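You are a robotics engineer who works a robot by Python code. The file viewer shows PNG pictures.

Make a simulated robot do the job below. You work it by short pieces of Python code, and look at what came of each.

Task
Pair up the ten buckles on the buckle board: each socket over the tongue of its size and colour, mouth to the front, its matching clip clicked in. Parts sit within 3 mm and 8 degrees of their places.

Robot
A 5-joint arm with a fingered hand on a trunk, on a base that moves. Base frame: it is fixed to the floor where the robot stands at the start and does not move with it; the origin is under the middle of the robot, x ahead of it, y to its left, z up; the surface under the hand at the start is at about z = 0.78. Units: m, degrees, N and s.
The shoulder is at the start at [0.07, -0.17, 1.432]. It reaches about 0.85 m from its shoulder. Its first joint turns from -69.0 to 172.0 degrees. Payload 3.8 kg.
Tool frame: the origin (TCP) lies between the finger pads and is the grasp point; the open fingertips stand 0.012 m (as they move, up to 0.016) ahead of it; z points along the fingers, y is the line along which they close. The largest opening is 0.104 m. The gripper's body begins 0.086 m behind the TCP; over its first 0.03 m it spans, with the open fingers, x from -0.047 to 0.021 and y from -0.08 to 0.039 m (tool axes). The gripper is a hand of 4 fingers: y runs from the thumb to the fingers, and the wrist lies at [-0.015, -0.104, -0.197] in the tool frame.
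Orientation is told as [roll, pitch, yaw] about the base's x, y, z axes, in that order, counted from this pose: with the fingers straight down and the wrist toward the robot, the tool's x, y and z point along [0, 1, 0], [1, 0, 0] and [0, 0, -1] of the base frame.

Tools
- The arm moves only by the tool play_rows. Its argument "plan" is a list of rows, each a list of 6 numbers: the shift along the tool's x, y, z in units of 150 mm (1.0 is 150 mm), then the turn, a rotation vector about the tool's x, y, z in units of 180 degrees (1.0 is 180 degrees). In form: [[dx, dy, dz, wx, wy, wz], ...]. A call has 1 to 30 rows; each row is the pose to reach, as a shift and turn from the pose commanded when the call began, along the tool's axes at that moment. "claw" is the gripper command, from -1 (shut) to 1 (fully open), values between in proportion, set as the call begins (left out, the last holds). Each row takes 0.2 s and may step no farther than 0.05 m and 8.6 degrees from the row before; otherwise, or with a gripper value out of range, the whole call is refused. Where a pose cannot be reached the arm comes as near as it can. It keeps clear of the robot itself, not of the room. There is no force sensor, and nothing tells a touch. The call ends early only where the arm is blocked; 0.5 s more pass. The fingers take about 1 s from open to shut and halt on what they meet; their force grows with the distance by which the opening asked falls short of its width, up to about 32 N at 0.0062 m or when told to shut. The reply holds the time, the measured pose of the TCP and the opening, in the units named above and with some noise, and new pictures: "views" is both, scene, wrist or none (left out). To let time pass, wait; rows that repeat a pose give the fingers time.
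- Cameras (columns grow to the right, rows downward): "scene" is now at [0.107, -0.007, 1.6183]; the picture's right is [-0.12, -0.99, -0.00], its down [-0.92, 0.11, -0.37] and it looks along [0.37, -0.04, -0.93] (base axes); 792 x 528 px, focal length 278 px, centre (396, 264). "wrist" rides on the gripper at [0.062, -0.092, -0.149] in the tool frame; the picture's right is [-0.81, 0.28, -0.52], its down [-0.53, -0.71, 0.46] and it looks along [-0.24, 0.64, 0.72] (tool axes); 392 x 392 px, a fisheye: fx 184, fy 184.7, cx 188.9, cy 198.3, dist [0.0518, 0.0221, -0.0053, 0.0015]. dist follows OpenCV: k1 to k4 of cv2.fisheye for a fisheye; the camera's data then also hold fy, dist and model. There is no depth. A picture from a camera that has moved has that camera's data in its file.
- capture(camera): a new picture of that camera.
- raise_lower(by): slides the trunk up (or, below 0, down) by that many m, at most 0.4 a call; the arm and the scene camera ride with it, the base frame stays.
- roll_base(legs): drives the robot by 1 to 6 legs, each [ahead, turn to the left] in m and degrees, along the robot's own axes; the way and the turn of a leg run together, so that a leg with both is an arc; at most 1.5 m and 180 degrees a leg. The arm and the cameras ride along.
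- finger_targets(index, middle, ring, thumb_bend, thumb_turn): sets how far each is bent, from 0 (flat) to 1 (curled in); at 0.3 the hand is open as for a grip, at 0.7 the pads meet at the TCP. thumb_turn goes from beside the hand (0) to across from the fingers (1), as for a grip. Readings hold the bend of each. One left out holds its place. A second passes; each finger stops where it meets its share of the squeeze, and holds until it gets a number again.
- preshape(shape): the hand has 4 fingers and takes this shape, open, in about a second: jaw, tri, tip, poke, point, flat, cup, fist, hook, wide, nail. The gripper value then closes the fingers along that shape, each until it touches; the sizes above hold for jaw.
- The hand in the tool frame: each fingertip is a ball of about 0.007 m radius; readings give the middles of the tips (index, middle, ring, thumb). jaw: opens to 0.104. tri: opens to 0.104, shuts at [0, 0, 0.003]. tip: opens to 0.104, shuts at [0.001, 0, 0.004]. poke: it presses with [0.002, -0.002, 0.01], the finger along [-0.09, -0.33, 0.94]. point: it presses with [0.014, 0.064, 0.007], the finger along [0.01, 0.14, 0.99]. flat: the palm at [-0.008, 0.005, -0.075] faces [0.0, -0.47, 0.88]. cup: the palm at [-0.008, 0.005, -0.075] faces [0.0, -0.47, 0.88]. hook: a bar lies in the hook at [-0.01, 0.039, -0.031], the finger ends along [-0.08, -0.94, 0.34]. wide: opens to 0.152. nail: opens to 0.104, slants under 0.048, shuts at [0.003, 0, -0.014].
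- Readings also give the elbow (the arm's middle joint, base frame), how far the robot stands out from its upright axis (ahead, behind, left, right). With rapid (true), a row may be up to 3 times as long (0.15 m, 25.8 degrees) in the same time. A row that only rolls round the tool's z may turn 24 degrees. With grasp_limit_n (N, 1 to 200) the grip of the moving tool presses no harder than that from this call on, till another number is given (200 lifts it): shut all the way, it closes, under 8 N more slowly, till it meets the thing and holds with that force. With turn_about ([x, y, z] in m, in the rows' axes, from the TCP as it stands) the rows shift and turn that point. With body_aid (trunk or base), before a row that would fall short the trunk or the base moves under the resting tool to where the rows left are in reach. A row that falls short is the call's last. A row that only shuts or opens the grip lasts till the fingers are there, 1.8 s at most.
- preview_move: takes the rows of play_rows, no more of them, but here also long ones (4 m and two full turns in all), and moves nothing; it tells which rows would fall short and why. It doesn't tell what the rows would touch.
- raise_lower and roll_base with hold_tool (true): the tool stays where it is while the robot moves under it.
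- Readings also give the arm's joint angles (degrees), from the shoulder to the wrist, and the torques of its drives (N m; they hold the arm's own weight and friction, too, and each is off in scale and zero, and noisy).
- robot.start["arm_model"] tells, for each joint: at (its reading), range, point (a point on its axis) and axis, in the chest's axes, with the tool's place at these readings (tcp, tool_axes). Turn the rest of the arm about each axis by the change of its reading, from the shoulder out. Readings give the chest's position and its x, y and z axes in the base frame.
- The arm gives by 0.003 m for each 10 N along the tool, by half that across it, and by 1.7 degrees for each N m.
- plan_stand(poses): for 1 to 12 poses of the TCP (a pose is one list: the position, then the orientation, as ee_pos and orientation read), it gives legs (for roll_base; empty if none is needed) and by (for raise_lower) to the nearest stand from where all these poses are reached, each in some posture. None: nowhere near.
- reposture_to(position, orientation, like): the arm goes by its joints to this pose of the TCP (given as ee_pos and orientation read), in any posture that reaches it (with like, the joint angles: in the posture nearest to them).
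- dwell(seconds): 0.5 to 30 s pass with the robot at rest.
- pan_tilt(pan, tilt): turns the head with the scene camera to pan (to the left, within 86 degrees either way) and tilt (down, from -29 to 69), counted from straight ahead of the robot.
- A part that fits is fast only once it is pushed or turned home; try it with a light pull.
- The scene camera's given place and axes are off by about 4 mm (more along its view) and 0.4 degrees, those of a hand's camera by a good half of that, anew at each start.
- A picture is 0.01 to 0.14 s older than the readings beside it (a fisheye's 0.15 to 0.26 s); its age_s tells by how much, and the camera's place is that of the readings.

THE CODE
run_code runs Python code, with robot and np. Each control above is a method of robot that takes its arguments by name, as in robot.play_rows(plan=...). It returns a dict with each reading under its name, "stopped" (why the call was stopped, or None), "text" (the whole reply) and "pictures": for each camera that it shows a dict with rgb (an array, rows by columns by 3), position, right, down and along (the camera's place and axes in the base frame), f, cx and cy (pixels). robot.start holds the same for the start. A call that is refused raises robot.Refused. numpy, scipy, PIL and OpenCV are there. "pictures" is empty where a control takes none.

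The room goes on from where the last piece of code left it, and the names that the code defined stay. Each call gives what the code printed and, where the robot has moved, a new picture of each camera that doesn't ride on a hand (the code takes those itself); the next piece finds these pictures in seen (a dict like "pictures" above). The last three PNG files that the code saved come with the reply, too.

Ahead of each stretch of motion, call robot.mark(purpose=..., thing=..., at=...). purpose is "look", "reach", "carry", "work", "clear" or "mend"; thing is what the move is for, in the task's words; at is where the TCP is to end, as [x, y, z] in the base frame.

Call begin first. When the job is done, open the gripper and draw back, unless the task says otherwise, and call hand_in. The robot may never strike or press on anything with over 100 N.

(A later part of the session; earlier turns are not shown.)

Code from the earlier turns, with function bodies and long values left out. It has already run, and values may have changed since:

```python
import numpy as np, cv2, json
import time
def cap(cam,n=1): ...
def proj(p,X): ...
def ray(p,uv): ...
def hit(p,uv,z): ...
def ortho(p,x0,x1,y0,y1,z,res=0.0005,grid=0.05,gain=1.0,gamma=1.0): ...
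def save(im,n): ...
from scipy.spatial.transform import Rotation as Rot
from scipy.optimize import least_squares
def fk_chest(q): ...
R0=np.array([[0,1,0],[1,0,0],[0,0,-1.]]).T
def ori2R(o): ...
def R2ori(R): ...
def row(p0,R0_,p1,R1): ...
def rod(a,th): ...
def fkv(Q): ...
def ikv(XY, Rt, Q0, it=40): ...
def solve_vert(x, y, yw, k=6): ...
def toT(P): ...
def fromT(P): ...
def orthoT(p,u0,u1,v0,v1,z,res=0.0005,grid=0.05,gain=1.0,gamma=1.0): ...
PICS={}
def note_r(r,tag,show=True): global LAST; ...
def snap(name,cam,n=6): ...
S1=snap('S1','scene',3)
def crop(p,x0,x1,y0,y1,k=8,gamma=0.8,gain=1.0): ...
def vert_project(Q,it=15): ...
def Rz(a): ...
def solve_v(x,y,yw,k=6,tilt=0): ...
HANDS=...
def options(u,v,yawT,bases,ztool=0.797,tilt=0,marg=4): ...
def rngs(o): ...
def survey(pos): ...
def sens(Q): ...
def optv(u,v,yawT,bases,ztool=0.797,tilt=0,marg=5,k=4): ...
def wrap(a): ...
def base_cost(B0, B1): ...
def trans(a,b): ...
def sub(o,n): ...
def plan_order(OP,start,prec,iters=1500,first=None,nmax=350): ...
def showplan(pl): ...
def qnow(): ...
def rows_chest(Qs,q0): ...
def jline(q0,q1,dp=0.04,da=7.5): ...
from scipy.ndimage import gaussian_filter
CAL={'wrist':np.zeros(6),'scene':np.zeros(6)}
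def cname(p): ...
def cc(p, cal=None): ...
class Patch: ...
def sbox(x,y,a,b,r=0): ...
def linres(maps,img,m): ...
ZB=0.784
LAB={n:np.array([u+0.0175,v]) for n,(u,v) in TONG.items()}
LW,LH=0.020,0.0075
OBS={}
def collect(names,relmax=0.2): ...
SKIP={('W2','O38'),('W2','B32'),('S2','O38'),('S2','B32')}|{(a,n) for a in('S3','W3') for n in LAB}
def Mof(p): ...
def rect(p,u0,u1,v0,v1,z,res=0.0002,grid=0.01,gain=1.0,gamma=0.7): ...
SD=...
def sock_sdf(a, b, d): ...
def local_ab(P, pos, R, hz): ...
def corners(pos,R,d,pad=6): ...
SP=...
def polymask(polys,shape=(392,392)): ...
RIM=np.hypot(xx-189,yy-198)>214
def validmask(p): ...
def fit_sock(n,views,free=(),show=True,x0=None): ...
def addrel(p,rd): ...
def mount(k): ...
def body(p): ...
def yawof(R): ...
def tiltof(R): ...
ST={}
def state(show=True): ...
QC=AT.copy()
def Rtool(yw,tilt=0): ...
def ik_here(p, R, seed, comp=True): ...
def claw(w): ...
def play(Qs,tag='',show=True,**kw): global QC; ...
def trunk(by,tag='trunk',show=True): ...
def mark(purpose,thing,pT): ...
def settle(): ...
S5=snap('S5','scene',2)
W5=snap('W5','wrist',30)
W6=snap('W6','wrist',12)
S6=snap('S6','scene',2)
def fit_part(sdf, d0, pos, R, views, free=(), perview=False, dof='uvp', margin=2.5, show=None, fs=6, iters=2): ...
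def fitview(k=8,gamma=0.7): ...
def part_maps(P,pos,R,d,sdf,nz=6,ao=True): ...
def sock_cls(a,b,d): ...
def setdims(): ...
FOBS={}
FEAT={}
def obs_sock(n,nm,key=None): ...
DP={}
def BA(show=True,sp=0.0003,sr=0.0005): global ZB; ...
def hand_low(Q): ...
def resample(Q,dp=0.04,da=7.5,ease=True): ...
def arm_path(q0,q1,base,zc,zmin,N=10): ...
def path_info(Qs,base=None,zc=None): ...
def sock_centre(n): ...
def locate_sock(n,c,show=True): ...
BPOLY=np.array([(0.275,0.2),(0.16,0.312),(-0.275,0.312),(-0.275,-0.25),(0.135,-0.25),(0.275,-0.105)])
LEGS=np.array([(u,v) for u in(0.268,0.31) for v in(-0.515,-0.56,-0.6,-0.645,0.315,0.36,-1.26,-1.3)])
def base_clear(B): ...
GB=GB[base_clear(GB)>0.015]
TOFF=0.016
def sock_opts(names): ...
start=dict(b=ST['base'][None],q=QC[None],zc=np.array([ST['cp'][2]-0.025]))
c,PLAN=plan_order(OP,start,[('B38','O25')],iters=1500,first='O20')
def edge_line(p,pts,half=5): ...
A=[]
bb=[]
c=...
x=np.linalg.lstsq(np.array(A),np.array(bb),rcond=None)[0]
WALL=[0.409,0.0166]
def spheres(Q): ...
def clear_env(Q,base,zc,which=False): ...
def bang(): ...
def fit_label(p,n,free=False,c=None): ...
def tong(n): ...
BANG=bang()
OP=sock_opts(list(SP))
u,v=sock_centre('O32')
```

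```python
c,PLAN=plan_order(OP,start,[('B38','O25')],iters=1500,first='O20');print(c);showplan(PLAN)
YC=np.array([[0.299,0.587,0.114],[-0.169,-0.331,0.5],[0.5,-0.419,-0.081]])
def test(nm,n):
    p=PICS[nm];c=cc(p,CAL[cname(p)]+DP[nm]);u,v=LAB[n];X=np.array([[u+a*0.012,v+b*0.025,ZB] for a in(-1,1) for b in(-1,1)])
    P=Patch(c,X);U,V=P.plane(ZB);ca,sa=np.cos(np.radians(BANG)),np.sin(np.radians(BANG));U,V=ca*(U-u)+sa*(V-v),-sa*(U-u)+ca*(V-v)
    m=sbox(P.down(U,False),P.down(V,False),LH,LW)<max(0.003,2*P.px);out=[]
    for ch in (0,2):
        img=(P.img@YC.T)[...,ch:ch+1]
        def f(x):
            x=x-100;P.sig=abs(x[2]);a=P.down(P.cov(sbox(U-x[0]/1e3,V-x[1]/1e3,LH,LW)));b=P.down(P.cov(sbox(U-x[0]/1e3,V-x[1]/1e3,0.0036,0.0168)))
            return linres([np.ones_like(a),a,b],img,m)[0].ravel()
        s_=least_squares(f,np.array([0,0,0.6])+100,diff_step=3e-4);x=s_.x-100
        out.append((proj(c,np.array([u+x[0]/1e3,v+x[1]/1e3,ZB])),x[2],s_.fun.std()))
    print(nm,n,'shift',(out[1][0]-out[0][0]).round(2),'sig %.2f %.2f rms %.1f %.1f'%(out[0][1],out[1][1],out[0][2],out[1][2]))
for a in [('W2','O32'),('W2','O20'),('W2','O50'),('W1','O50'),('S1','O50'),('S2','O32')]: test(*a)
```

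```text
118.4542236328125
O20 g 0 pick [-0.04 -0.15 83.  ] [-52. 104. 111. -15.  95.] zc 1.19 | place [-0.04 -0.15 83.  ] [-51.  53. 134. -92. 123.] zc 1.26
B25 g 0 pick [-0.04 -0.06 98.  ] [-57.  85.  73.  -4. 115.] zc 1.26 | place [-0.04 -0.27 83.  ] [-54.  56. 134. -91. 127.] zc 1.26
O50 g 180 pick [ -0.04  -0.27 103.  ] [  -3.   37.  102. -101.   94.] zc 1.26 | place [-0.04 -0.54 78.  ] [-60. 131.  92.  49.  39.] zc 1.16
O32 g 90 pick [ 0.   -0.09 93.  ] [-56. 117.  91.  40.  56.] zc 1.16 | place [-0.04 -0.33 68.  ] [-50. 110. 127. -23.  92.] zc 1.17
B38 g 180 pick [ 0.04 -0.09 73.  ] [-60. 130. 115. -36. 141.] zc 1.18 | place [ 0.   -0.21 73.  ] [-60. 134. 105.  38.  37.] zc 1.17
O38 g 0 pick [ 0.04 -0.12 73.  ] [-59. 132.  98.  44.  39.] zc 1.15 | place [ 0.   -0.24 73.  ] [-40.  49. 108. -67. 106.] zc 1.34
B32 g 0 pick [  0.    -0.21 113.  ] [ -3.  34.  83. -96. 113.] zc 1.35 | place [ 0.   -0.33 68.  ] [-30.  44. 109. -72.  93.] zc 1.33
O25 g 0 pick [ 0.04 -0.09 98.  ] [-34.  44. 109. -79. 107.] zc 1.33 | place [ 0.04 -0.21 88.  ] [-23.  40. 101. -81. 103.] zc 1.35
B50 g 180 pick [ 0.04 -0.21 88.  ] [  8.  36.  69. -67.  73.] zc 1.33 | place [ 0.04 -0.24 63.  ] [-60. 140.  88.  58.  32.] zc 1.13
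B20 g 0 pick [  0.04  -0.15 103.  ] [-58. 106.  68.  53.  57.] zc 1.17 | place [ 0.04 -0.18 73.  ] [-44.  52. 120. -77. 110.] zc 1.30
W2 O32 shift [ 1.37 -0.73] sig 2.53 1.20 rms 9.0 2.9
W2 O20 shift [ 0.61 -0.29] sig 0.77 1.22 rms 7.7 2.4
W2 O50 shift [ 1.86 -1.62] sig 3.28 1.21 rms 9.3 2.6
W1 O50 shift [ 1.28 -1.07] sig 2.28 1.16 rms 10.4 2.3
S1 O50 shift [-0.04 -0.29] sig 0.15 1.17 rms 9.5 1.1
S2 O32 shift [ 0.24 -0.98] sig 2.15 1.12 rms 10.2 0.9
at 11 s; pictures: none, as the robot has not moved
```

```python
def linres(maps,img,m):
    y=(img@YC.T)[m];A=np.stack([a[m] for a in maps],1);Ac=np.stack([gaussian_filter(a,1.05,mode='nearest')[m] for a in maps],1);I=1e-3*np.eye(A.shape[1])
    c0=np.linalg.solve(A.T@A+I,A.T@y[:,:1]);c1=np.linalg.solve(Ac.T@Ac+I,Ac.T@y[:,1:])
    return np.c_[A@c0-y[:,:1],2*(Ac@c1-y[:,1:])],np.c_[c0,c1]@np.linalg.inv(YC).T
def arc(b,a,t):
    a,t=np.asarray(a,float),np.asarray(t,float);ch=a*np.sinc(np.radians(t)/2/np.pi);d=np.radians(b[...,2]+t/2)
    return np.stack(np.broadcast_arrays(b[...,0]+ch*np.cos(d),b[...,1]+ch*np.sin(d),b[...,2]+t),-1)
def sweep(b,legs,n=12):
    out=[b[None]]
    for a,t in legs: s_=np.linspace(0,1,n+1)[1:];out.append(arc(b,a*s_,t*s_));b=out[-1][-1]
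    return np.concatenate(out)
def legcost(legs): return sum(1+np.hypot(a/0.2,t/30) for a,t in legs)
def legs_to(b0,b1):
    d=b1[:2]-b0[:2];L=np.linalg.norm(d);ang=np.degrees(np.arctan2(d[1],d[0]));out=[]
    for sg,s_ in [(0,1),(180,-1)]:
        a0=wrap(ang+sg-b0[2]);a1=wrap(b1[2]-ang-sg);ln=lambda a:s_*L/np.sinc(np.radians(a)/np.pi)
        if abs(a0)<60: out.append([(ln(a0),2*a0),(0,a1-a0)])
        if abs(a1)<60: out.append([(0,a0-a1),(ln(a1),2*a1)])
        out.append([(0,a0),(s_*L,0),(0,a1)])
    return sorted(out,key=legcost)
def backward(stages):
    V=[None]*len(stages);V[-1]=np.zeros(len(stages[-1]['c']))
    for i in range(len(stages)-2,-1,-1): V[i]=(trans(stages[i],stages[i+1])+V[i+1][None]).min(1)
    return V
def choose(u,v,yw,ztool,nxt=(),tilt=0,zsafe=0.825,extra=None,show=True):
    b0=ST['base'];zc0=ST['cp'][2]
    A,T=np.meshgrid(np.arange(-0.6,0.601,0.015),np.arange(-75,75.1,2.5));A,T=A.ravel(),T.ravel()
    k=(np.abs(A)+np.abs(T)>1e-6)&((np.abs(A)<1e-6)|(np.abs(A)>0.025));A,T=np.r_[0,A[k]],np.r_[0,T[k]];B=arc(b0,A,T)
    ok=(base_clear(B)>0.012)&(B[:,0]>-0.2);ok[0]=True;B,A,T=B[ok],A[ok],T[ok]
    LG={tuple(b.round(5)):([] if i==0 else [(a,t)]) for i,(b,a,t) in enumerate(zip(B,A,T))}
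    o=optv(u,v,yw,np.vstack([B,GB]),ztool=ztool,tilt=tilt)
    nxt=[sub(x,400) for x in nxt];togo=(trans(o,nxt[0])+backward(nxt)[0][None]).min(1) if len(nxt) else 0
    cand=[[LG[tuple(b.round(5))]] if tuple(b.round(5)) in LG else legs_to(b0,b) for b in o['b']]
    tot=np.array([legcost(l[0]) for l in cand])+np.abs(o['q']-QC).max(1)/40+np.abs(o['zc']-zc0)/0.08+o['c']+togo+(extra(o) if extra else 0)
    for j in np.argsort(tot)[:300]:
        q=o['q'][j];zt=max(zc0,zsafe-hand_low(QC)[0],zsafe-hand_low(q)[0])
        for legs in cand[j][:2]:
            S_=sweep(b0,legs)
            if len(legs) and base_clear(S_[1:]).min()<min(0.008,base_clear(b0)[0]): continue
            for order,qq,bb in [('base',QC,S_[-1]),('arm',q,b0)]:
                if len(legs) and clear_env(np.tile(qq,(len(S_),1)),S_[:],zt)[1:].min()<min(0.022,clear_env(QC,b0,zt)[0]-0.002): continue
                if order=='arm' and clear_env(q,b0,zt)[0]<0.02: continue
                Qs=arm_path(QC,q,bb,zt,zsafe)
                if zt+hand_low(Qs).min()<zsafe-0.006 or clear_env(Qs,np.tile(bb,(len(Qs),1)),zt).min()<0.012: continue
                pl=dict(legs=[[round(float(a),4),round(float(t),2)] for a,t in legs if abs(a)>1e-4 or abs(t)>0.3],order=order,q=q,zt=zt,base=S_[-1],zc=o['zc'][j],u=u,v=v,yw=yw,tilt=tilt,zsafe=zsafe,Qs=Qs)
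                if show: print('legs',pl['legs'],order,'first; base',S_[-1].round(3),'q',q.round(),'zc %.3f lift %.3f'%(o['zc'][j],zt-zc0),path_info(Qs,bb,zt),'dz',o['dz'][j].round(2))
                return pl
    raise Exception('no way')
def roll(legs,show=True):
    r=robot.roll_base(legs=legs);note_r(r,'roll',False)
    if show or r['stopped']: print('roll',legs,'t',r['clock'],r['stopped'] or '')
    state(show);assert not r['stopped'];return r
def travel(pl,**kw):
    if pl['zt']-ST['cp'][2]>0.003: trunk(pl['zt']-ST['cp'][2],show=False)
    def arm(q):
        Qs=arm_path(QC,q,ST['base'],ST['cp'][2],pl['zsafe']);lo=ST['cp'][2]+hand_low(Qs).min()
        assert lo>pl['zsafe']-0.014 and clear_env(Qs,np.tile(ST['base'],(len(Qs),1)),ST['cp'][2]).min()>0.006,path_info(Qs)
        txt=robot.preview_move(plan=rows_chest(Qs[:30],QC))['text'];assert txt.startswith('every row'),txt
        play(Qs,'arm',**kw)
    if pl['order']=='arm': arm(pl['q'])
    if pl['legs']: roll(pl['legs']);print('  landed off',((ST['base']-pl['base'])*[1e3,1e3,1]).round(1))
    if pl['order']=='base':
        arm(ik_here([pl['u'],pl['v']],Rtool(pl['yw'],pl['tilt']),pl['q'],comp=False)[0])
def stages_from(order):
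    return [OP[n,g][k] for n,g in order for k in(0,1)]
ORDER=[(n,int(a['g'])) for n,a,b in PLAN]
u,v=sock_centre('O20');t=time.time()
pl=choose(u,v,SP['O20'][2]+180,0.797,stages_from(ORDER)[1:6]);print(time.time()-t)
```

```text
legs [[-0.15, 10.0]] base first; base [-0.03  -0.147 83.113] q [-52. 103. 113. -17.  95.] zc 1.195 lift 0.050 rows 3 low 0.825 wall 0.134 dz [ 0.72  0.39 -0.02 -0.04 -0.01]
0.9019477367401123
at 11 s; pictures: none, as the robot has not moved
```

```python
mark('reach','orange 20 mm socket',[u,v,0.797])
travel(pl,claw=claw(0.048))
W7=snap('W7','wrist',10);S7=snap('S7','scene',2);W7['mask']=W6['mask']
print(LAST['fingertips'])
for c in (cc(S7),cc(W7)): locate_sock('O20',c)
save(crop(W7,50,280,170,392,4,gamma=0.7),'a.png')
```

```text
roll [[-0.15, 10.0]] t 13.8 
  tcp [332.7 219.4 871.9] yaw 97.05 tilt [-0.14  0.11] | base [ -30.1 -145.7   83.2] zc 1236.9 | err [-1.   1.5  0. ] [ 0.18 -0.14  0.04]
  landed off [0.4 1.  0.1]
arm t 14.8 w 0.0463 dq [-0.  -0.2 -0.   0.2 -0.5] tq [6.08, 7.71, 0.41, -0.13, 0.03] ["joints allow a turn about the tool's z of: [0.0, -10.0]"]
  tcp [397.1 203.9 836.6] yaw 94.53 tilt [0.06 0.01] | base [ -30.4 -146.4   83.2] zc 1237.0 | err [ 0.5 -1.7 -0.8] [-0.03  0.08  0.37]
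[[0.0083, 0.0311, 0.0041], [-0.009, 0.031, 0.0037], [-0.0251, -0.0072, -0.0547], [-0.0004, -0.0317, 0.0031]]
O20 slot [393.9 216.9 -86. ] centre [394.7 206.1] rms 5.4
O20 slot [394.9 215.2 -85.4] centre [395.8 204.3] rms 13.9
at 15 s; pictures: scene, a.png
```

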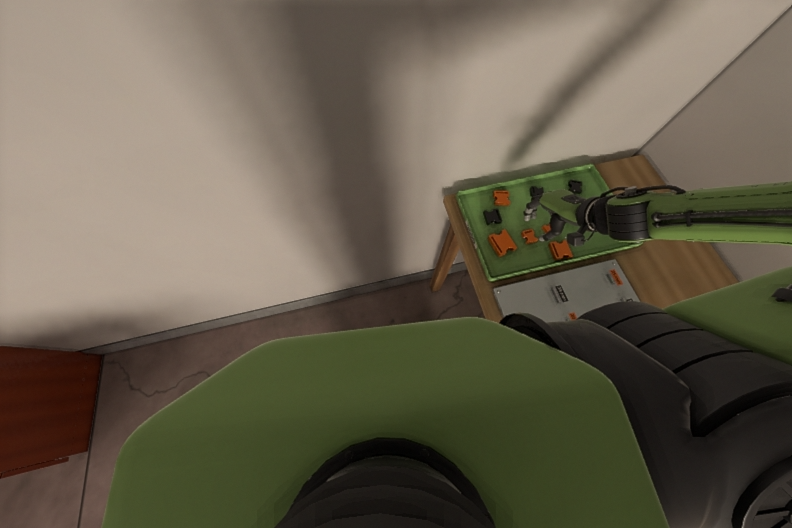

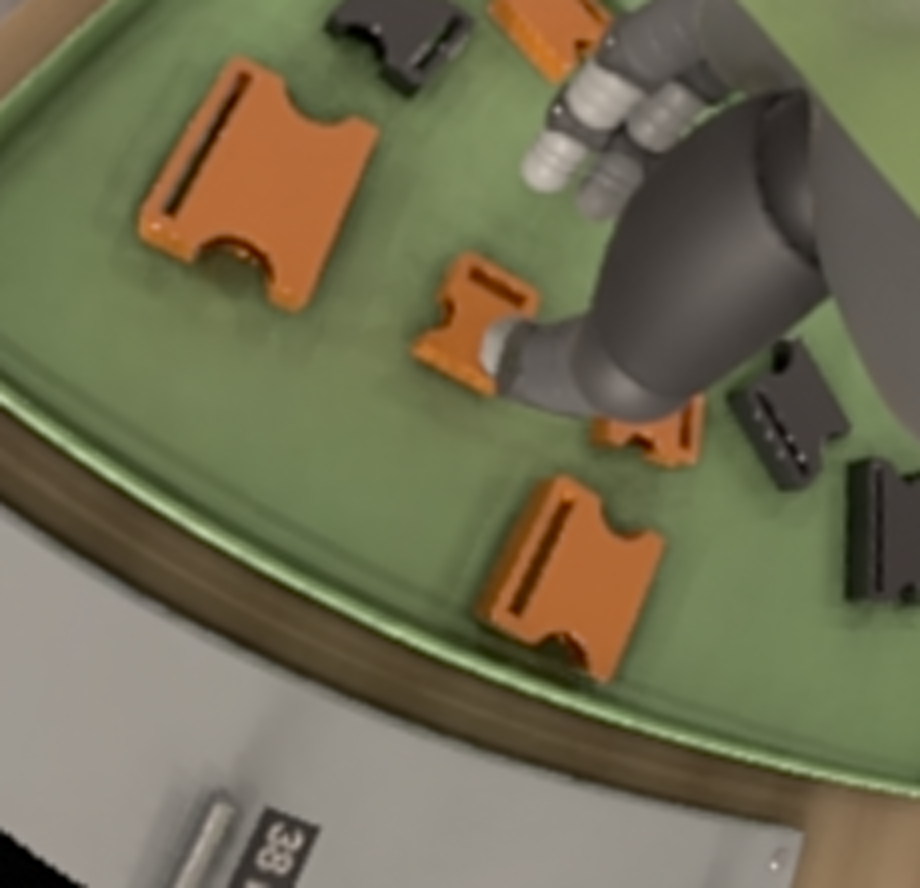

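```python
def toolcam(p,cal=None):
    # corrected camera in the tool frame
    t,Rm=mount('wrist');cal=CAL['wrist'] if cal is None else cal;M=Rm@Rot.from_rotvec(cal[3:6]).as_matrix()
    q={k:v for k,v in p.items()};q['position']=t+Rm@cal[:3];q['right'],q['down'],q['along']=M.T;return q
BASEM=polymask([[(192,252),(197,230),(204,216),(215,200),(213,175),(226,155),(245,148),(392,160),(392,392),(310,330),(268,270),(254,251),(217,279),(198,278)]])
def handmask(p,tips=None):
    tips=np.array(p['read']['fingertips'] if tips is None else tips);uv=proj(toolcam(p),tips);m=np.zeros((392*4,392*4),np.uint8)
    I=lambda a:tuple(int(round(x*4+1.5)) for x in a)
    def caps(a,ra,b,rb):
        for t in np.linspace(0,1,25): cv2.circle(m,I(np.array(a)*(1-t)+np.array(b)*t),int(4*(ra*(1-t)+rb*t)),1,-1)
    w=tips[0,1]-tips[3,1];kn=np.array([204,268-max(0,0.075-w)*330+max(0,w-0.075)*-100])
    caps(uv[3],8.5,uv[3]+[5,1.5],11);caps(uv[3]+[5,1.5],11,kn,14)
    caps(uv[0],8,uv[0]+[14,-20],12);caps(uv[0]+[14,-20],12,(222,165),14);caps(uv[1],8,uv[1]+[16,-20],11)
    p['tipuv']=uv
    return (cv2.resize(m,(392,392),interpolation=cv2.INTER_AREA)>0)|BASEM|RIM
def snap(name,cam,n=8):
    p=cap(cam,n);p.pop('all');p['read']=LAST;PICS[name]=p
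    if cam=='wrist': p['mask']=handmask(p)
    return p
def showmask(p,x0,x1,y0,y1,k=5):
    im=crop(p,x0,x1,y0,y1,k,gamma=0.7).clip(0,255).astype(np.uint8).copy();m=cv2.resize(p['mask'][y0:y1,x0:x1].astype(np.uint8),None,fx=k,fy=k,interpolation=cv2.INTER_NEAREST)
    cv2.drawContours(im,cv2.findContours(m,cv2.RETR_LIST,cv2.CHAIN_APPROX_NONE)[0],-1,(0,255,255),1)
    for a in p['tipuv']: cv2.circle(im,(int((a[0]-x0+0.5)*k),int((a[1]-y0+0.5)*k)),3,(255,0,0),-1)
    return im
for nm in ['W3','W4','W6','W7']: PICS[nm]['mask']=handmask(PICS[nm])
save(np.concatenate([showmask(PICS[a],140,240,165,320,4) for a in ['W3','W6','W7']],1),'a.png')
for n,vs in [('O20',['W7','S7']),('O38',['W7','S7']),('O50',['W7','S7']),('B32',['W7','S7']),('B38',['W7']),('B50',['W7'])]:
    for nm in vs: obs_sock(n,nm)
SKIP|={('S7',n) for n in LAB if n not in('B38','O25')}
collect(['S7','W7','S0','S1','S2','W0','W1','W2']);print(BA());BANG=bang();print(BANG,{k:(v*1e3).round(1).tolist() for k,v in FEAT.items()})
```

```text
wrist [-0.15 -3.56  3.3   8.26 -3.56 -5.63] sd [1.23 1.15 1.69 1.22 1.35 1.22]
scene [ 4.85  2.2  -4.8   2.12 -8.77 -9.52] ZB 0.7923 +- 0.0023
S0:10:0.06:0.2 S1:17:0.07:0.1 S2:15:0.05:0.2 S3:5:0.10:0.3 S6:5:0.07:0.3 S7:6:0.09:0.3 W0:8:0.09:0.3 W1:6:0.16:0.5 W2:11:0.08:1.0 W3:7:0.12:0.8 W4:7:0.09:1.2 W6:7:0.08:0.6 W7:6:0.20:0.7
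[]
0.8195798949518233 {'sO20': [398.0, 206.5, 793.9], 'sO25': [464.0, 213.8, 793.9], 'sO38': [457.9, 152.2, 795.1], 'sO50': [322.4, 204.1, 796.3], 'sB32': [326.6, 282.6, 794.4], 'sB38': [526.4, 242.2, 796.1], 'sB50': [598.4, 219.0, 797.2]}
at 15 s; pictures: a.png
```

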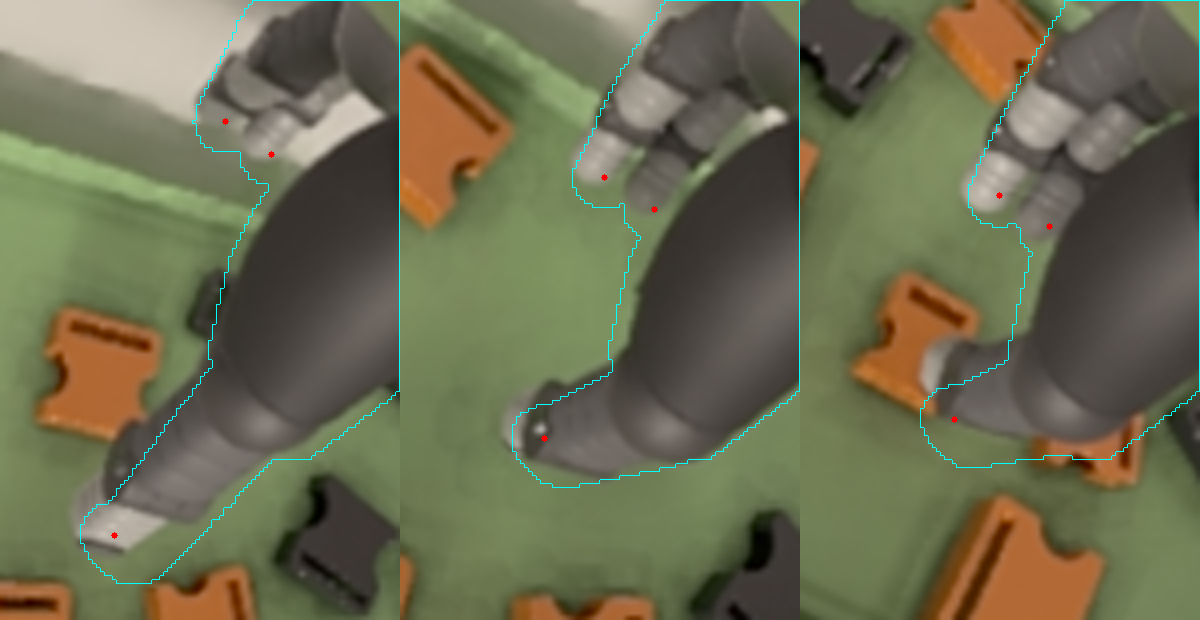

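```python
def rest(show=False):
    r=robot.dwell(seconds=0.5);note_r(r,'dwell',False);state(show);return r
rest(True);print(LAST['fingertips'],LAST['gripper_width'])
W8=snap('W8','wrist',10);S8=snap('S8','scene',2)
def shift(a,b,x0,x1,y0,y1):
    A=a['rgb'][y0:y1,x0:x1].mean(2).astype(np.float32);B=b['rgb'][y0:y1,x0:x1].mean(2).astype(np.float32)
    W=np.eye(2,3,dtype=np.float32);cv2.findTransformECC(A,B,W,cv2.MOTION_TRANSLATION,(3,100,1e-6),None,3)
    X=hit(cc(a),np.array([(x0+x1)/2,(y0+y1)/2]),0.794)
    return W[:,2].round(2),(proj(cc(b),X)-proj(cc(a),X)).round(2)
print(shift(W7,W8,80,150,180,255),shift(W7,W8,160,222,285,345),shift(S7,S8,480,520,205,262))
print(shift(W5,W6,90,150,285,345),shift(W5,W6,160,205,305,350),shift(S5,S6,478,515,258,295))
save(np.concatenate([showmask(PICS[a],140,240,165,320,4) for a in ['W7','W8']],1),'a.png')
```

```text
tcp [396.8 203.8 836.7] yaw 94.52 tilt [ 0.02 -0.01] | base [ -30.5 -146.7   83.2] zc 1237.0 | err [ 0.3 -1.7 -0.8] [-0.05  0.04  0.36]
[[0.0083, 0.0311, 0.0041], [-0.009, 0.031, 0.0037], [-0.0251, -0.0072, -0.0547], [0.0003, -0.0322, 0.0037]] 0.0472
(array([-1.14, -1.96], dtype=float32), array([0.35, 0.05])) (array([-0.84, -1.14], dtype=float32), array([ 0.28, -0.07])) (array([0.06, 0.02], dtype=float32), array([ 0.01, -0.05]))
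(array([1.38, 1.07], dtype=float32), array([-0.23, -0.44])) (array([2.11, 1.05], dtype=float32), array([-0.32, -0.36])) (array([-0.01,  0.05], dtype=float32), array([-0.04,  0.15]))
at 15 s; pictures: scene, a.png
```

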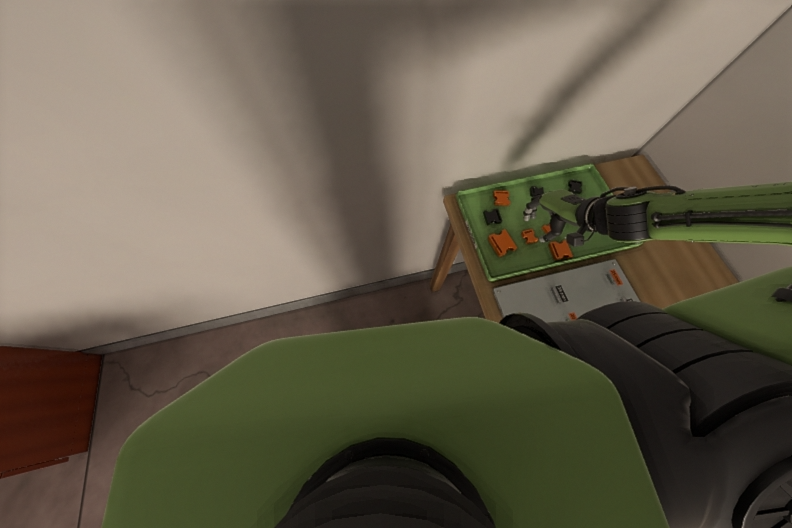

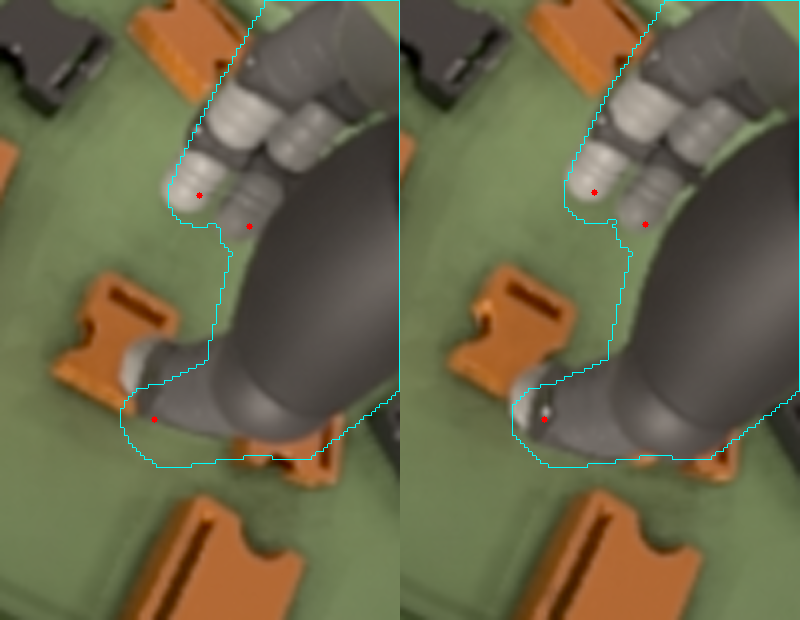

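```python
import inspect
def settled(nm): return PICS[nm]['read']['tag'] in('dwell','start') or PICS[nm].get('still',False)
def BA(show=True):
    global ZB,BANG
    ln=list(LAB);fn=list(FEAT);pn=list(dict.fromkeys(k[0] for k in list(OBS)+list(FOBS)));pn=[n for n in PICS if n in pn]
    o1=13+2*len(ln);o2=o1+3*len(fn)
    x=np.r_[CAL['wrist'],CAL['scene'],ZB,np.concatenate([LAB[n] for n in ln]),np.ravel([FEAT[n] for n in fn]),np.ravel([DP.get(n,np.zeros(6)) for n in pn])]
    per=[];pw=[]
    for nm in pn:
        keys=[(nm,n) for n in ln if (nm,n) in OBS]+[(nm,n) for n in fn if (nm,n) in FOBS]
        idx=np.array([[13+2*ln.index(n),14+2*ln.index(n),12] if n in LAB else [o1+3*fn.index(n)+j for j in range(3)] for _,n in keys])
        ob=[OBS.get(k) or FOBS[k] for k in keys]
        per.append((keys,idx,np.array([o['uv'] for o in ob]),np.array([o.get('sig',0.12) for o in ob])[:,None]))
        sp,sr=(0.00025,0.0004) if settled(nm) else ((0.0025,0.005) if cname(PICS[nm])=='wrist' else (0.0004,0.001))
        pw+=[1/sp**2]*3+[1/sr**2]*3
    prs=np.r_[[0.0018,0.0018,0.0025],[0.003]*3,[0.003,0.003,0.005],[0.005]*3];pw=np.array(pw)
    for it in range(5):
        Hs=np.zeros((len(x),len(x)));g=np.zeros(len(x));allr=[]
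        Hs[range(12),range(12)]+=1/prs**2;g[:12]+=x[:12]/prs**2
        ii=np.arange(o2,len(x));Hs[ii,ii]+=pw;g[ii]+=pw*x[ii]
        for i,nm in enumerate(pn):
            keys,idx,uv,sig=per[i];p=PICS[nm];co=0 if cname(p)=='wrist' else 6
            cal=x[co:co+6]+x[o2+6*i:o2+6*i+6];X=x[idx];c=cc(p,cal);u0=proj(c,X);r=(u0-uv)/sig;allr.append(u0-uv)
            w=1/(1+(r**2).sum(1)/9)
            Jc=np.stack([(proj(cc(p,cal+1e-6*e),X)-u0)/1e-6 for e in np.eye(6)],-1)/sig[...,None]
            Jx=np.stack([(proj(c,X+1e-6*e)-u0)/1e-6 for e in np.eye(3)],-1)/sig[...,None]
            if it<2: w=np.sqrt(w)
            for j in range(len(keys)):
                J=np.concatenate([Jc[j],Jc[j],Jx[j]],1);ids=np.r_[co+np.arange(6),o2+6*i+np.arange(6),idx[j]]
                Hs[np.ix_(ids,ids)]+=w[j]*J.T@J;g[ids]+=w[j]*J.T@r[j]
        Hs+=np.eye(len(x))*1e2;x=x-np.linalg.solve(Hs,g)
    sd=np.sqrt(np.diag(np.linalg.inv(Hs)))
    CAL['wrist']=x[:6];CAL['scene']=x[6:12];ZB=x[12]
    for i,n in enumerate(ln): LAB[n]=x[13+2*i:15+2*i]
    for i,n in enumerate(fn): FEAT[n]=x[o1+3*i:o1+3*i+3]
    for i,n in enumerate(pn): DP[n]=x[o2+6*i:o2+6*i+6]
    BANG=bang()
    if show:
        print('wrist',(x[:6]*1e3).round(2),'sd',(sd[:6]*1e3).round(2));print('scene',(x[6:12]*1e3).round(2),'ZB %.4f +- %.4f'%(ZB,sd[12]),'BANG %.2f'%BANG)
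        print(' '.join('%s:%d:%.2f:%.1f'%(nm,len(r),np.sqrt(np.mean(r**2)),np.linalg.norm(DP[nm][:3])*1e3) for nm,r in list(zip(pn,allr))[-16:]))
    return [(k,a.round(1).tolist()) for pe,r in zip(per,allr) for k,a in zip(pe[0],r) if np.abs(a).max()>0.5]
for n,vs in [('O20',['W8','S8']),('O38',['W8','S8']),('O50',['W8','S8']),('B32',['W8','S8']),('B38',['W8']),('B50',['W8'])]:
    for nm in vs: obs_sock(n,nm)
FOBS.pop(('W7','sO20'));SKIP|={('S8',n) for n in LAB if n not in('B38','O25')}
collect(['S8','W8']);print(BA());print({k:(v*1e3).round(1).tolist() for k,v in FEAT.items()})
W8['mask']=handmask(W8);save(showmask(W8,140,240,165,320,5),'a.png')
```

```text
wrist [0.79 0.12 1.75 2.29 2.05 3.91] sd [1.1  1.06 1.56 1.46 1.51 1.43]
scene [ 5.23  1.01 -3.97  0.99 -4.23  0.44] ZB 0.7931 +- 0.0021 BANG 0.19
S0:10:0.05:0.1 W0:8:0.05:0.2 S1:17:0.06:0.2 W1:6:0.10:3.5 S2:15:0.05:0.1 W2:11:0.03:2.5 S3:5:0.09:0.1 W3:7:0.08:2.6 W4:7:0.05:1.7 W6:7:0.06:0.5 S6:5:0.05:0.1 W7:5:0.05:2.0 S7:6:0.07:0.1 W8:6:0.10:0.3 S8:6:0.07:0.1
[]
{'sO20': [400.1, 202.4, 794.6], 'sO25': [466.0, 208.9, 794.5], 'sO38': [459.0, 147.6, 796.0], 'sO50': [324.5, 200.9, 797.2], 'sB32': [329.6, 279.3, 795.3], 'sB38': [528.6, 236.4, 796.7], 'sB50': [600.0, 212.4, 797.8]}
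at 15 s; pictures: a.png
```

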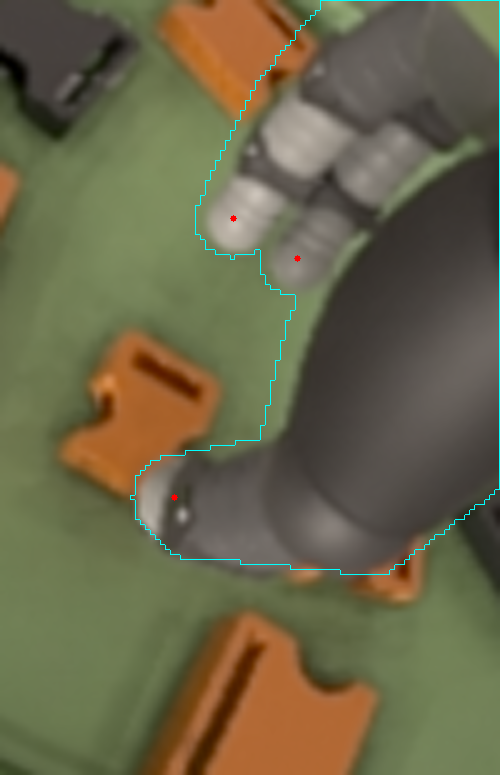

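```python
ZT=0.785
def wall():
    A=[];bb=[]
    for nm,pts in [('S0',[(75,5),(230,184)]),('S1',[(70,4),(198,146)]),('S2',[(332,5),(351,98)]),('S3',[(750,4),(615,150)]),('W2',[(163,4),(140,55)])]:
        c=cc(PICS[nm],CAL[cname(PICS[nm])]+DP[nm]);d=ray(c,edge_line(PICS[nm],pts));a=np.median(np.arctan2(d[:,1],d[:,0]))
        n=np.array([-np.sin(a),np.cos(a)]);A.append(n);bb.append(n@c['position'][:2])
    x=np.linalg.lstsq(np.array(A),np.array(bb),rcond=None)[0];WALL[1]=np.tan(np.radians(BANG));WALL[0]=x[1]-x[0]*WALL[1];return x
print(wall(),WALL)
for n in SP:
    if 's'+n in FEAT:
        d=SD[int(n[1:])];SP[n][2]-=0.65;ph=np.radians(SP[n][2]);SP[n][:2]=FEAT['s'+n][:2]-(d['L']/2-d['s0'])/1e3*np.array([np.cos(ph),np.sin(ph)])
locate_sock('O32',cc(W6));locate_sock('B25',cc(S1));locate_sock('B20',cc(S1));locate_sock('O20',cc(W8))
def nudge(xy,R,tag='nudge',zlo=0.806,**kw):
    q,z=ik_here(xy,R,QC);assert z-0.011>zlo,z
    return play(resample(np.array([QC,q])),tag,**kw)
nudge(sock_centre('O20'),Rtool(SP['O20'][2]+180))
trunk(0.797-ST['p'][2]);print(LAST['fingertips'])
W9=snap('W9','wrist',6);save(showmask(W9,140,240,165,320,5),'a.png')
```

```text
[0.86530376 0.41411755] [np.float64(0.411177044702629), np.float64(0.0033982289705813133)]
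O32 slot [ 378.4  343.4 -105.6] centre [374.7 330.1] rms 4.9
B25 slot [ 592.4  328.  -117.9] centre [586.7 317.3] rms 3.0
B20 slot [466.6 330.5 -20.1] centre [476.8 326.7] rms 3.5
O20 slot [399.2 213.4 -86.7] centre [399.8 202.5] rms 6.1
nudge t 15.8 w 0.0472 dq [-0.  -0.1  0.3 -0.2 -0.2] tq [6.66, 7.61, -0.27, -0.18, 0.1] ["joints allow a turn about the tool's z of: [0.0, -20.0]"]
  tcp [398.6 203.1 834.6] yaw 92.97 tilt [-0.1  -0.01] | base [ -30.3 -146.8   83.2] zc 1237.1 | err [-1.1 -1.  -1.2] [-0.06 -0.07  0.04]
trunk -0.0376 t 16.9 w 0.0472 dq [ 0.1 -0.1  0.3 -0.2 -0.2] tq [6.09, 7.22, -0.36, -0.03, 0.05] 
  tcp [398.5 205.4 797.8] yaw 93.05 tilt [-0.1  0.1] | base [ -30.8 -146.8   83.2] zc 1199.5 | err [-0.8  1.3 -0.6] [ 0.05 -0.04  0.11]
[[0.0083, 0.0311, 0.0041], [-0.009, 0.031, 0.0037], [-0.0251, -0.0072, -0.0547], [0.0003, -0.0322, 0.0037]]
at 17 s; pictures: scene, a.png
```

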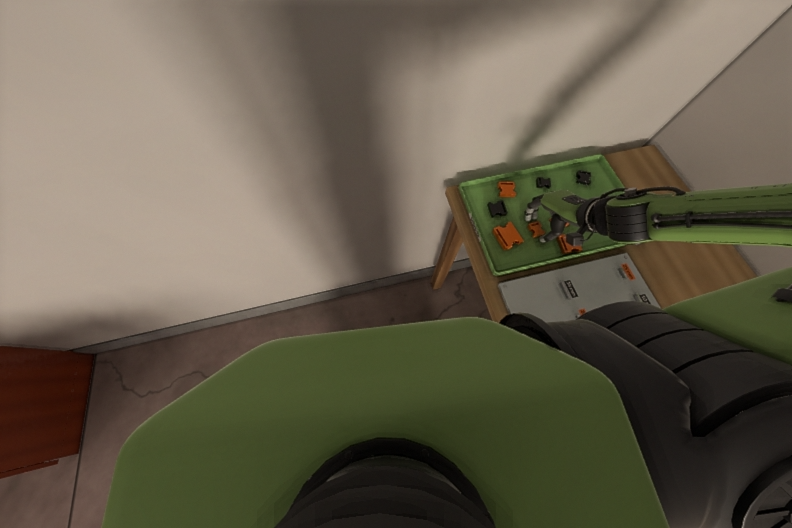

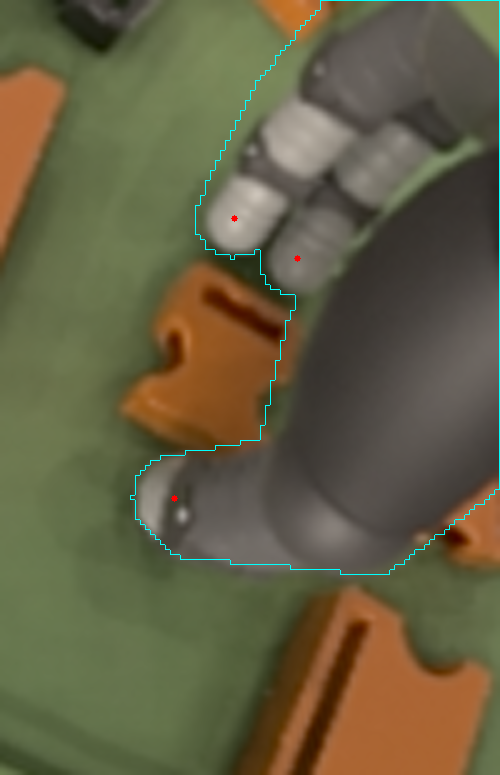

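```python
trunk(-0.003);print(LAST['fingertips'])
```

```text
trunk -0.0030 t 17.7 w 0.0483 dq [-0.   0.1  0.2 -0.2  0. ] tq [4.7, 6.73, 0.31, 0.03, 0.03] 
  tcp [399.1 203.8 795.8] yaw 93.02 tilt [-0.08  0.01] | base [ -30.9 -147.1   83.2] zc 1196.7 | err [-0.2 -0.   0.1] [-0.06 -0.02  0.08]
[[0.0083, 0.0311, 0.0041], [-0.009, 0.031, 0.0037], [-0.0251, -0.0072, -0.0547], [0.0003, -0.0322, 0.0037]]
at 18 s; pictures: scene
```

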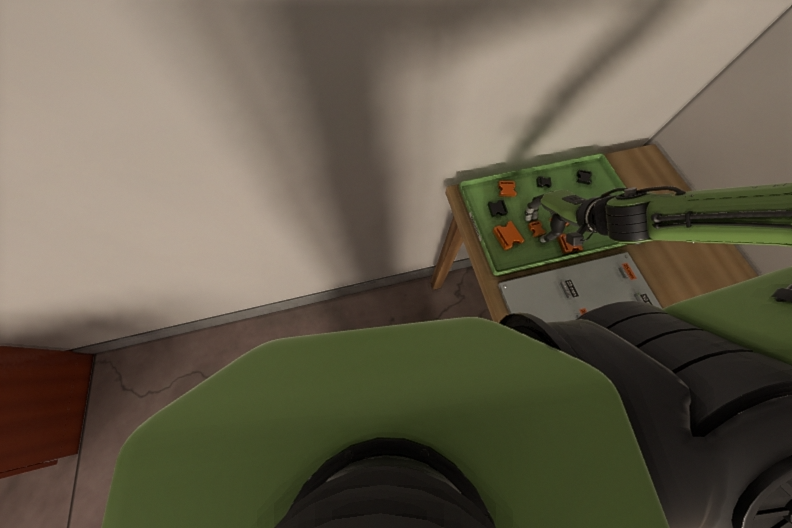

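```python
def grip(w=None,lim=None,n=1,tag='grip',show=True):
    kw=dict(claw=-1.0 if w is None else claw(w))
    if lim: kw['grasp_limit_n']=lim
    r=play(np.tile(QC,(n,1)),tag,show=show,**kw)
    if show: print('  tips',(np.array(r['fingertips'])[[0,1,3]]*1e3).round(1).tolist())
    return r
grip(None,12)
W10=snap('W10','wrist',6);save(showmask(W10,140,240,165,320,5),'a.png')
```

```text
grip t 18.4 w 0.0388 dq [-0.1  0.4  0.3 -0.1  0.3] tq [4.34, 8.0, -0.82, -0.13, 0.05] ["joints allow a turn about the tool's z of: [0.0, -20.0]"]
  tcp [397.7 203.8 795.5] yaw 92.96 tilt [-0.04 -0.09] | base [ -31.2 -147.4   83.2] zc 1196.6 | err [-1.3  0.1 -0.4] [-0.18  0.02  0.02]
  tips [[8.7, 24.0, 3.6], [-8.9, 23.9, 3.9], [0.3, -28.6, 2.9]]
at 18 s; pictures: scene, a.png
```

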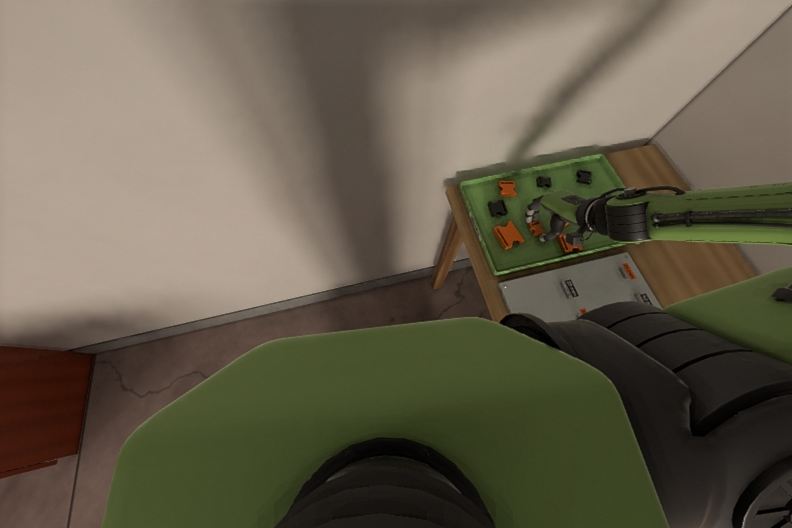

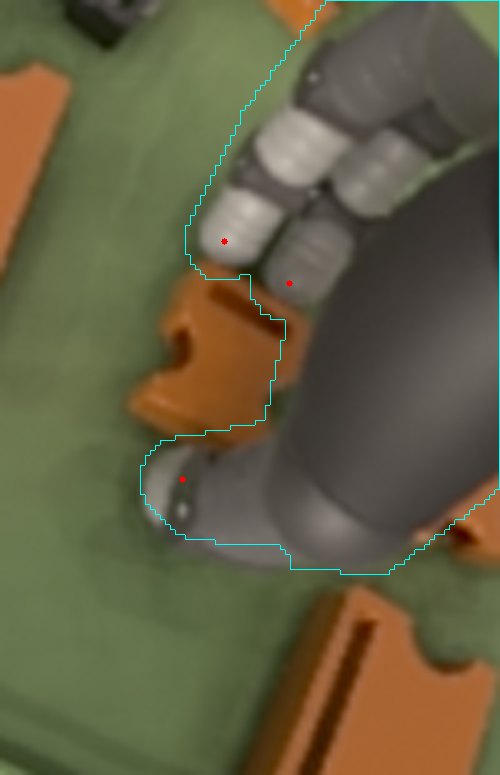

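```python
r=rest(True);print(r['gripper_width'],r['fingertips'],r['joint torques'])
W10=snap('W10','wrist',8);save(showmask(W10,140,240,165,320,5),'a.png')
```

```text
tcp [397.8 204.8 795.8] yaw 93.01 tilt [ 0.02 -0.23] | base [ -31.3 -147.7   83.2] zc 1196.7 | err [-1.3  1.3 -0.2] [-0.33  0.08  0.08]
0.0273 [[0.009, 0.0186, 0.0038], [-0.009, 0.0189, 0.0042], [-0.0251, -0.0072, -0.0547], [-0.0019, -0.0279, 0.0036]] [4.24, 7.25, 0.53, -0.5, -0.01, -0.05, 0.07]
at 19 s; pictures: scene, a.png
```

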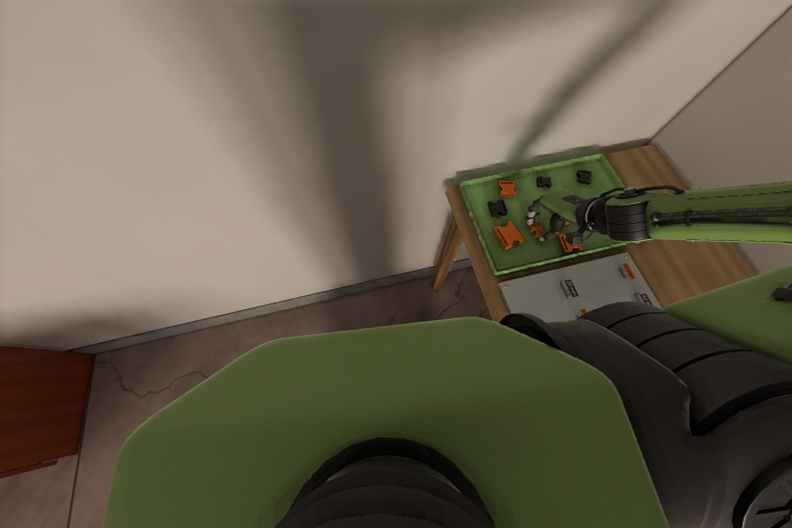

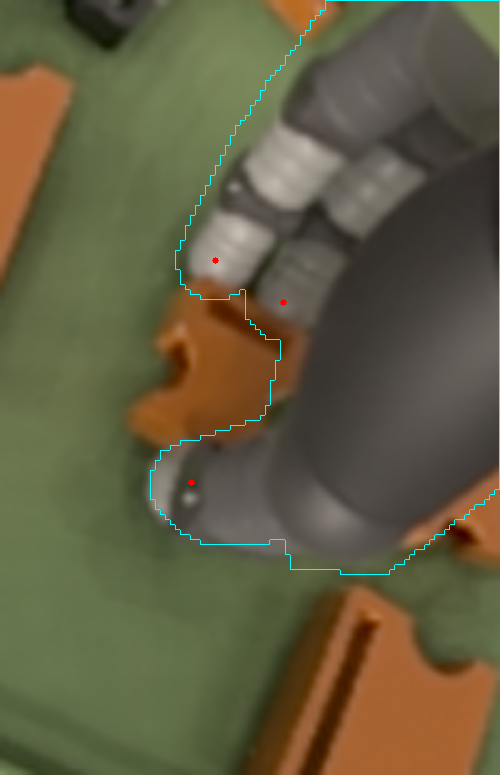

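```python
tu,tv=tong('O20');ZPL=ZB+0.0112
pl=choose(tu-0.008,tv,BANG,ZPL,stages_from(ORDER)[2:7],zsafe=0.822)
mark('carry','orange 20 mm socket',[tu-0.008,tv,ZPL])
trunk(pl['zt']-ST['cp'][2]);print(LAST['gripper_width'],LAST['fingertips'])
W11=snap('W11','wrist',12);save(showmask(W11,140,240,165,320,6),'a.png')
```

```text
legs [] base first; base [-0.031 -0.148 83.196] q [-54.  55. 136. -92. 126.] zc 1.255 lift 0.090 rows 14 low 0.822 wall 0.152 dz [-0.4   1.2  -0.57 -0.28  0.12]
trunk 0.0902 t 20.5 w 0.0274 dq [-0.  -0.2  0.3 -0.2 -0.2] tq [6.27, 8.19, 0.39, -0.15, 0.16] 
  tcp [399.1 203.3 884.5] yaw 92.94 tilt [ 0.07 -0.  ] | base [ -30.1 -146.6   83.2] zc 1286.4 | err [-0.8 -0.9 -0.5] [-0.05  0.08  0.01]
0.0274 [[0.0091, 0.0172, 0.004], [-0.0095, 0.0184, 0.0035], [-0.0249, -0.005, -0.0642], [-0.0013, -0.0235, 0.0023]]
at 21 s; pictures: scene, a.png
```

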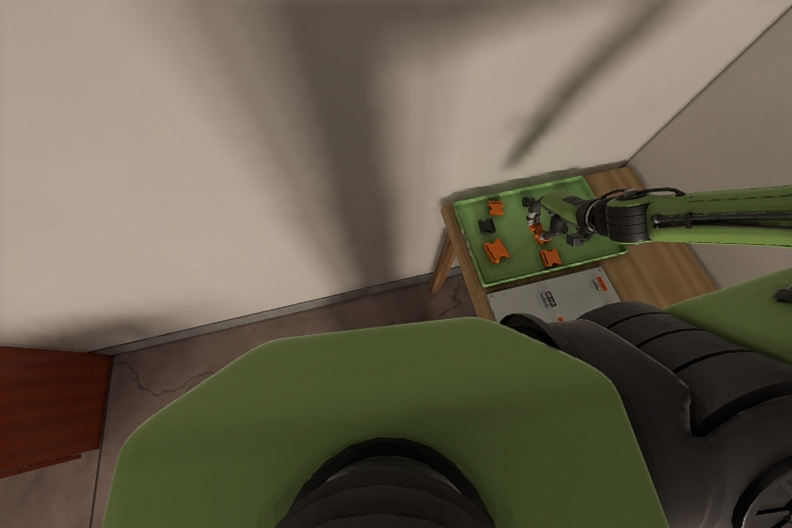

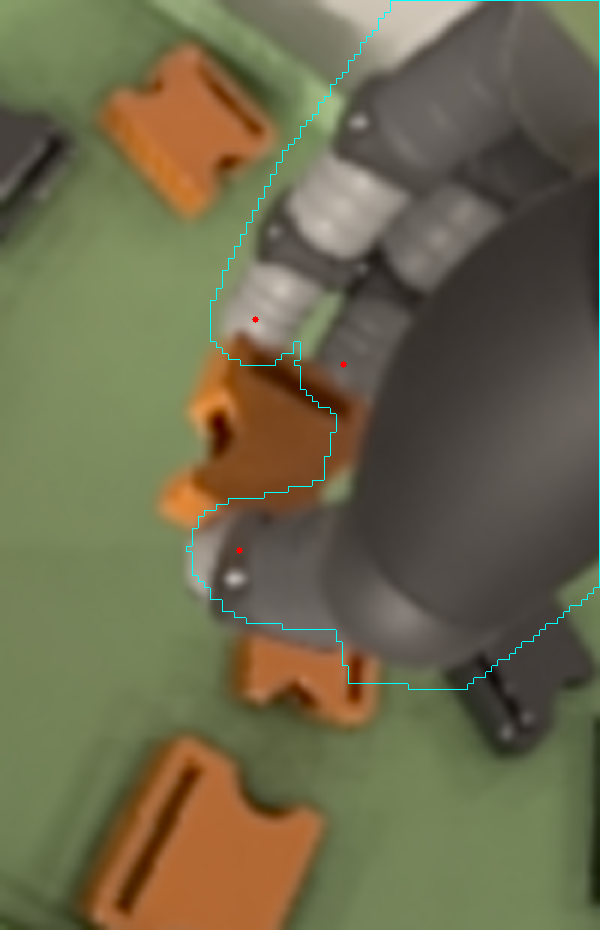

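```python
def handcam(p,Rt=None,pt=None):
    # camera in the upright hand frame (X = tool y, Y = tool x, Z up)
    if cname(p)=='wrist':
        q=toolcam(p)
        for k in('position','right','down','along'): q[k]=R0@q[k]
    else:
        q=cc(p);Rt=p['read']['RT'];q['position']=R0@Rt.T@(q['position']-p['read']['pT'])
        for k in('right','down','along'): q[k]=R0@Rt.T@q[k]
    return q
def wire(c,pos,R,d,sdf,x0,x1,y0,y1,k=8,gamma=0.7,im=None,col=(0,255,255)):
    if im is None: im=crop(c,x0,x1,y0,y1,k,gamma=gamma).clip(0,255).astype(np.uint8).copy()
    a,b=np.meshgrid(np.arange(-45,60,0.25),np.arange(-35,35,0.25),indexing='ij');body,slot=sdf(a,b,d)
    for mm,hs in ((body,[d['h'],0]),(slot,[d['h']])):
        for ct in cv2.findContours((mm<0).astype(np.uint8),cv2.RETR_LIST,cv2.CHAIN_APPROX_NONE)[0]:
            ab=np.c_[a[ct[:,0,1],0],b[0,ct[:,0,0]]]
            for hz in hs:
                uv=proj(c,pos+np.c_[ab,np.full(len(ab),hz)]@R.T/1e3);pts=((uv-[x0,y0]+0.5)*k*4).astype(np.int32)
                if hz: cv2.polylines(im,[pts],True,col,1,cv2.LINE_AA,2)
                else:
                    for pt_ in pts[::6]: cv2.circle(im,tuple(int(t) for t in pt_//4),0,(255,255,255),-1)
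    return im
S11=snap('S11','scene',3)
d=SD[20];hc=handcam(W11);ims=[]
for b0 in [0,20]:
    pos,R,_=fit_part(sock_sdf,d,np.array([0.006,0,-0.010+b0*0.0002]),Rz(180)@Rot.from_euler('y',b0,degrees=True).as_matrix(),[hc],dof='uvzpab',iters=3)[0]
    print((pos*1e3).round(1),Rot.from_matrix(Rz(180).T@R).as_euler('xyz',degrees=True).round(1),fit_part.rms)
    ims.append(wire(hc,pos,R,d,sock_sdf,155,215,205,270,8))
ims.append(wire(handcam(S11),pos,R,d,sock_sdf,520,560,210,250,13))
ims.append(crop(W11,155,215,205,270,8,gamma=0.6))
save(np.concatenate(ims,1),'a.png')
```

```text
[  6.6  -3.4 -10.8] [ 4.2 -7.9  0.3] 8.988279952648032
[  6.7  -3.4 -10.9] [ 4.3 -7.8  0.3] 8.990978794620307
at 21 s; pictures: a.png
```

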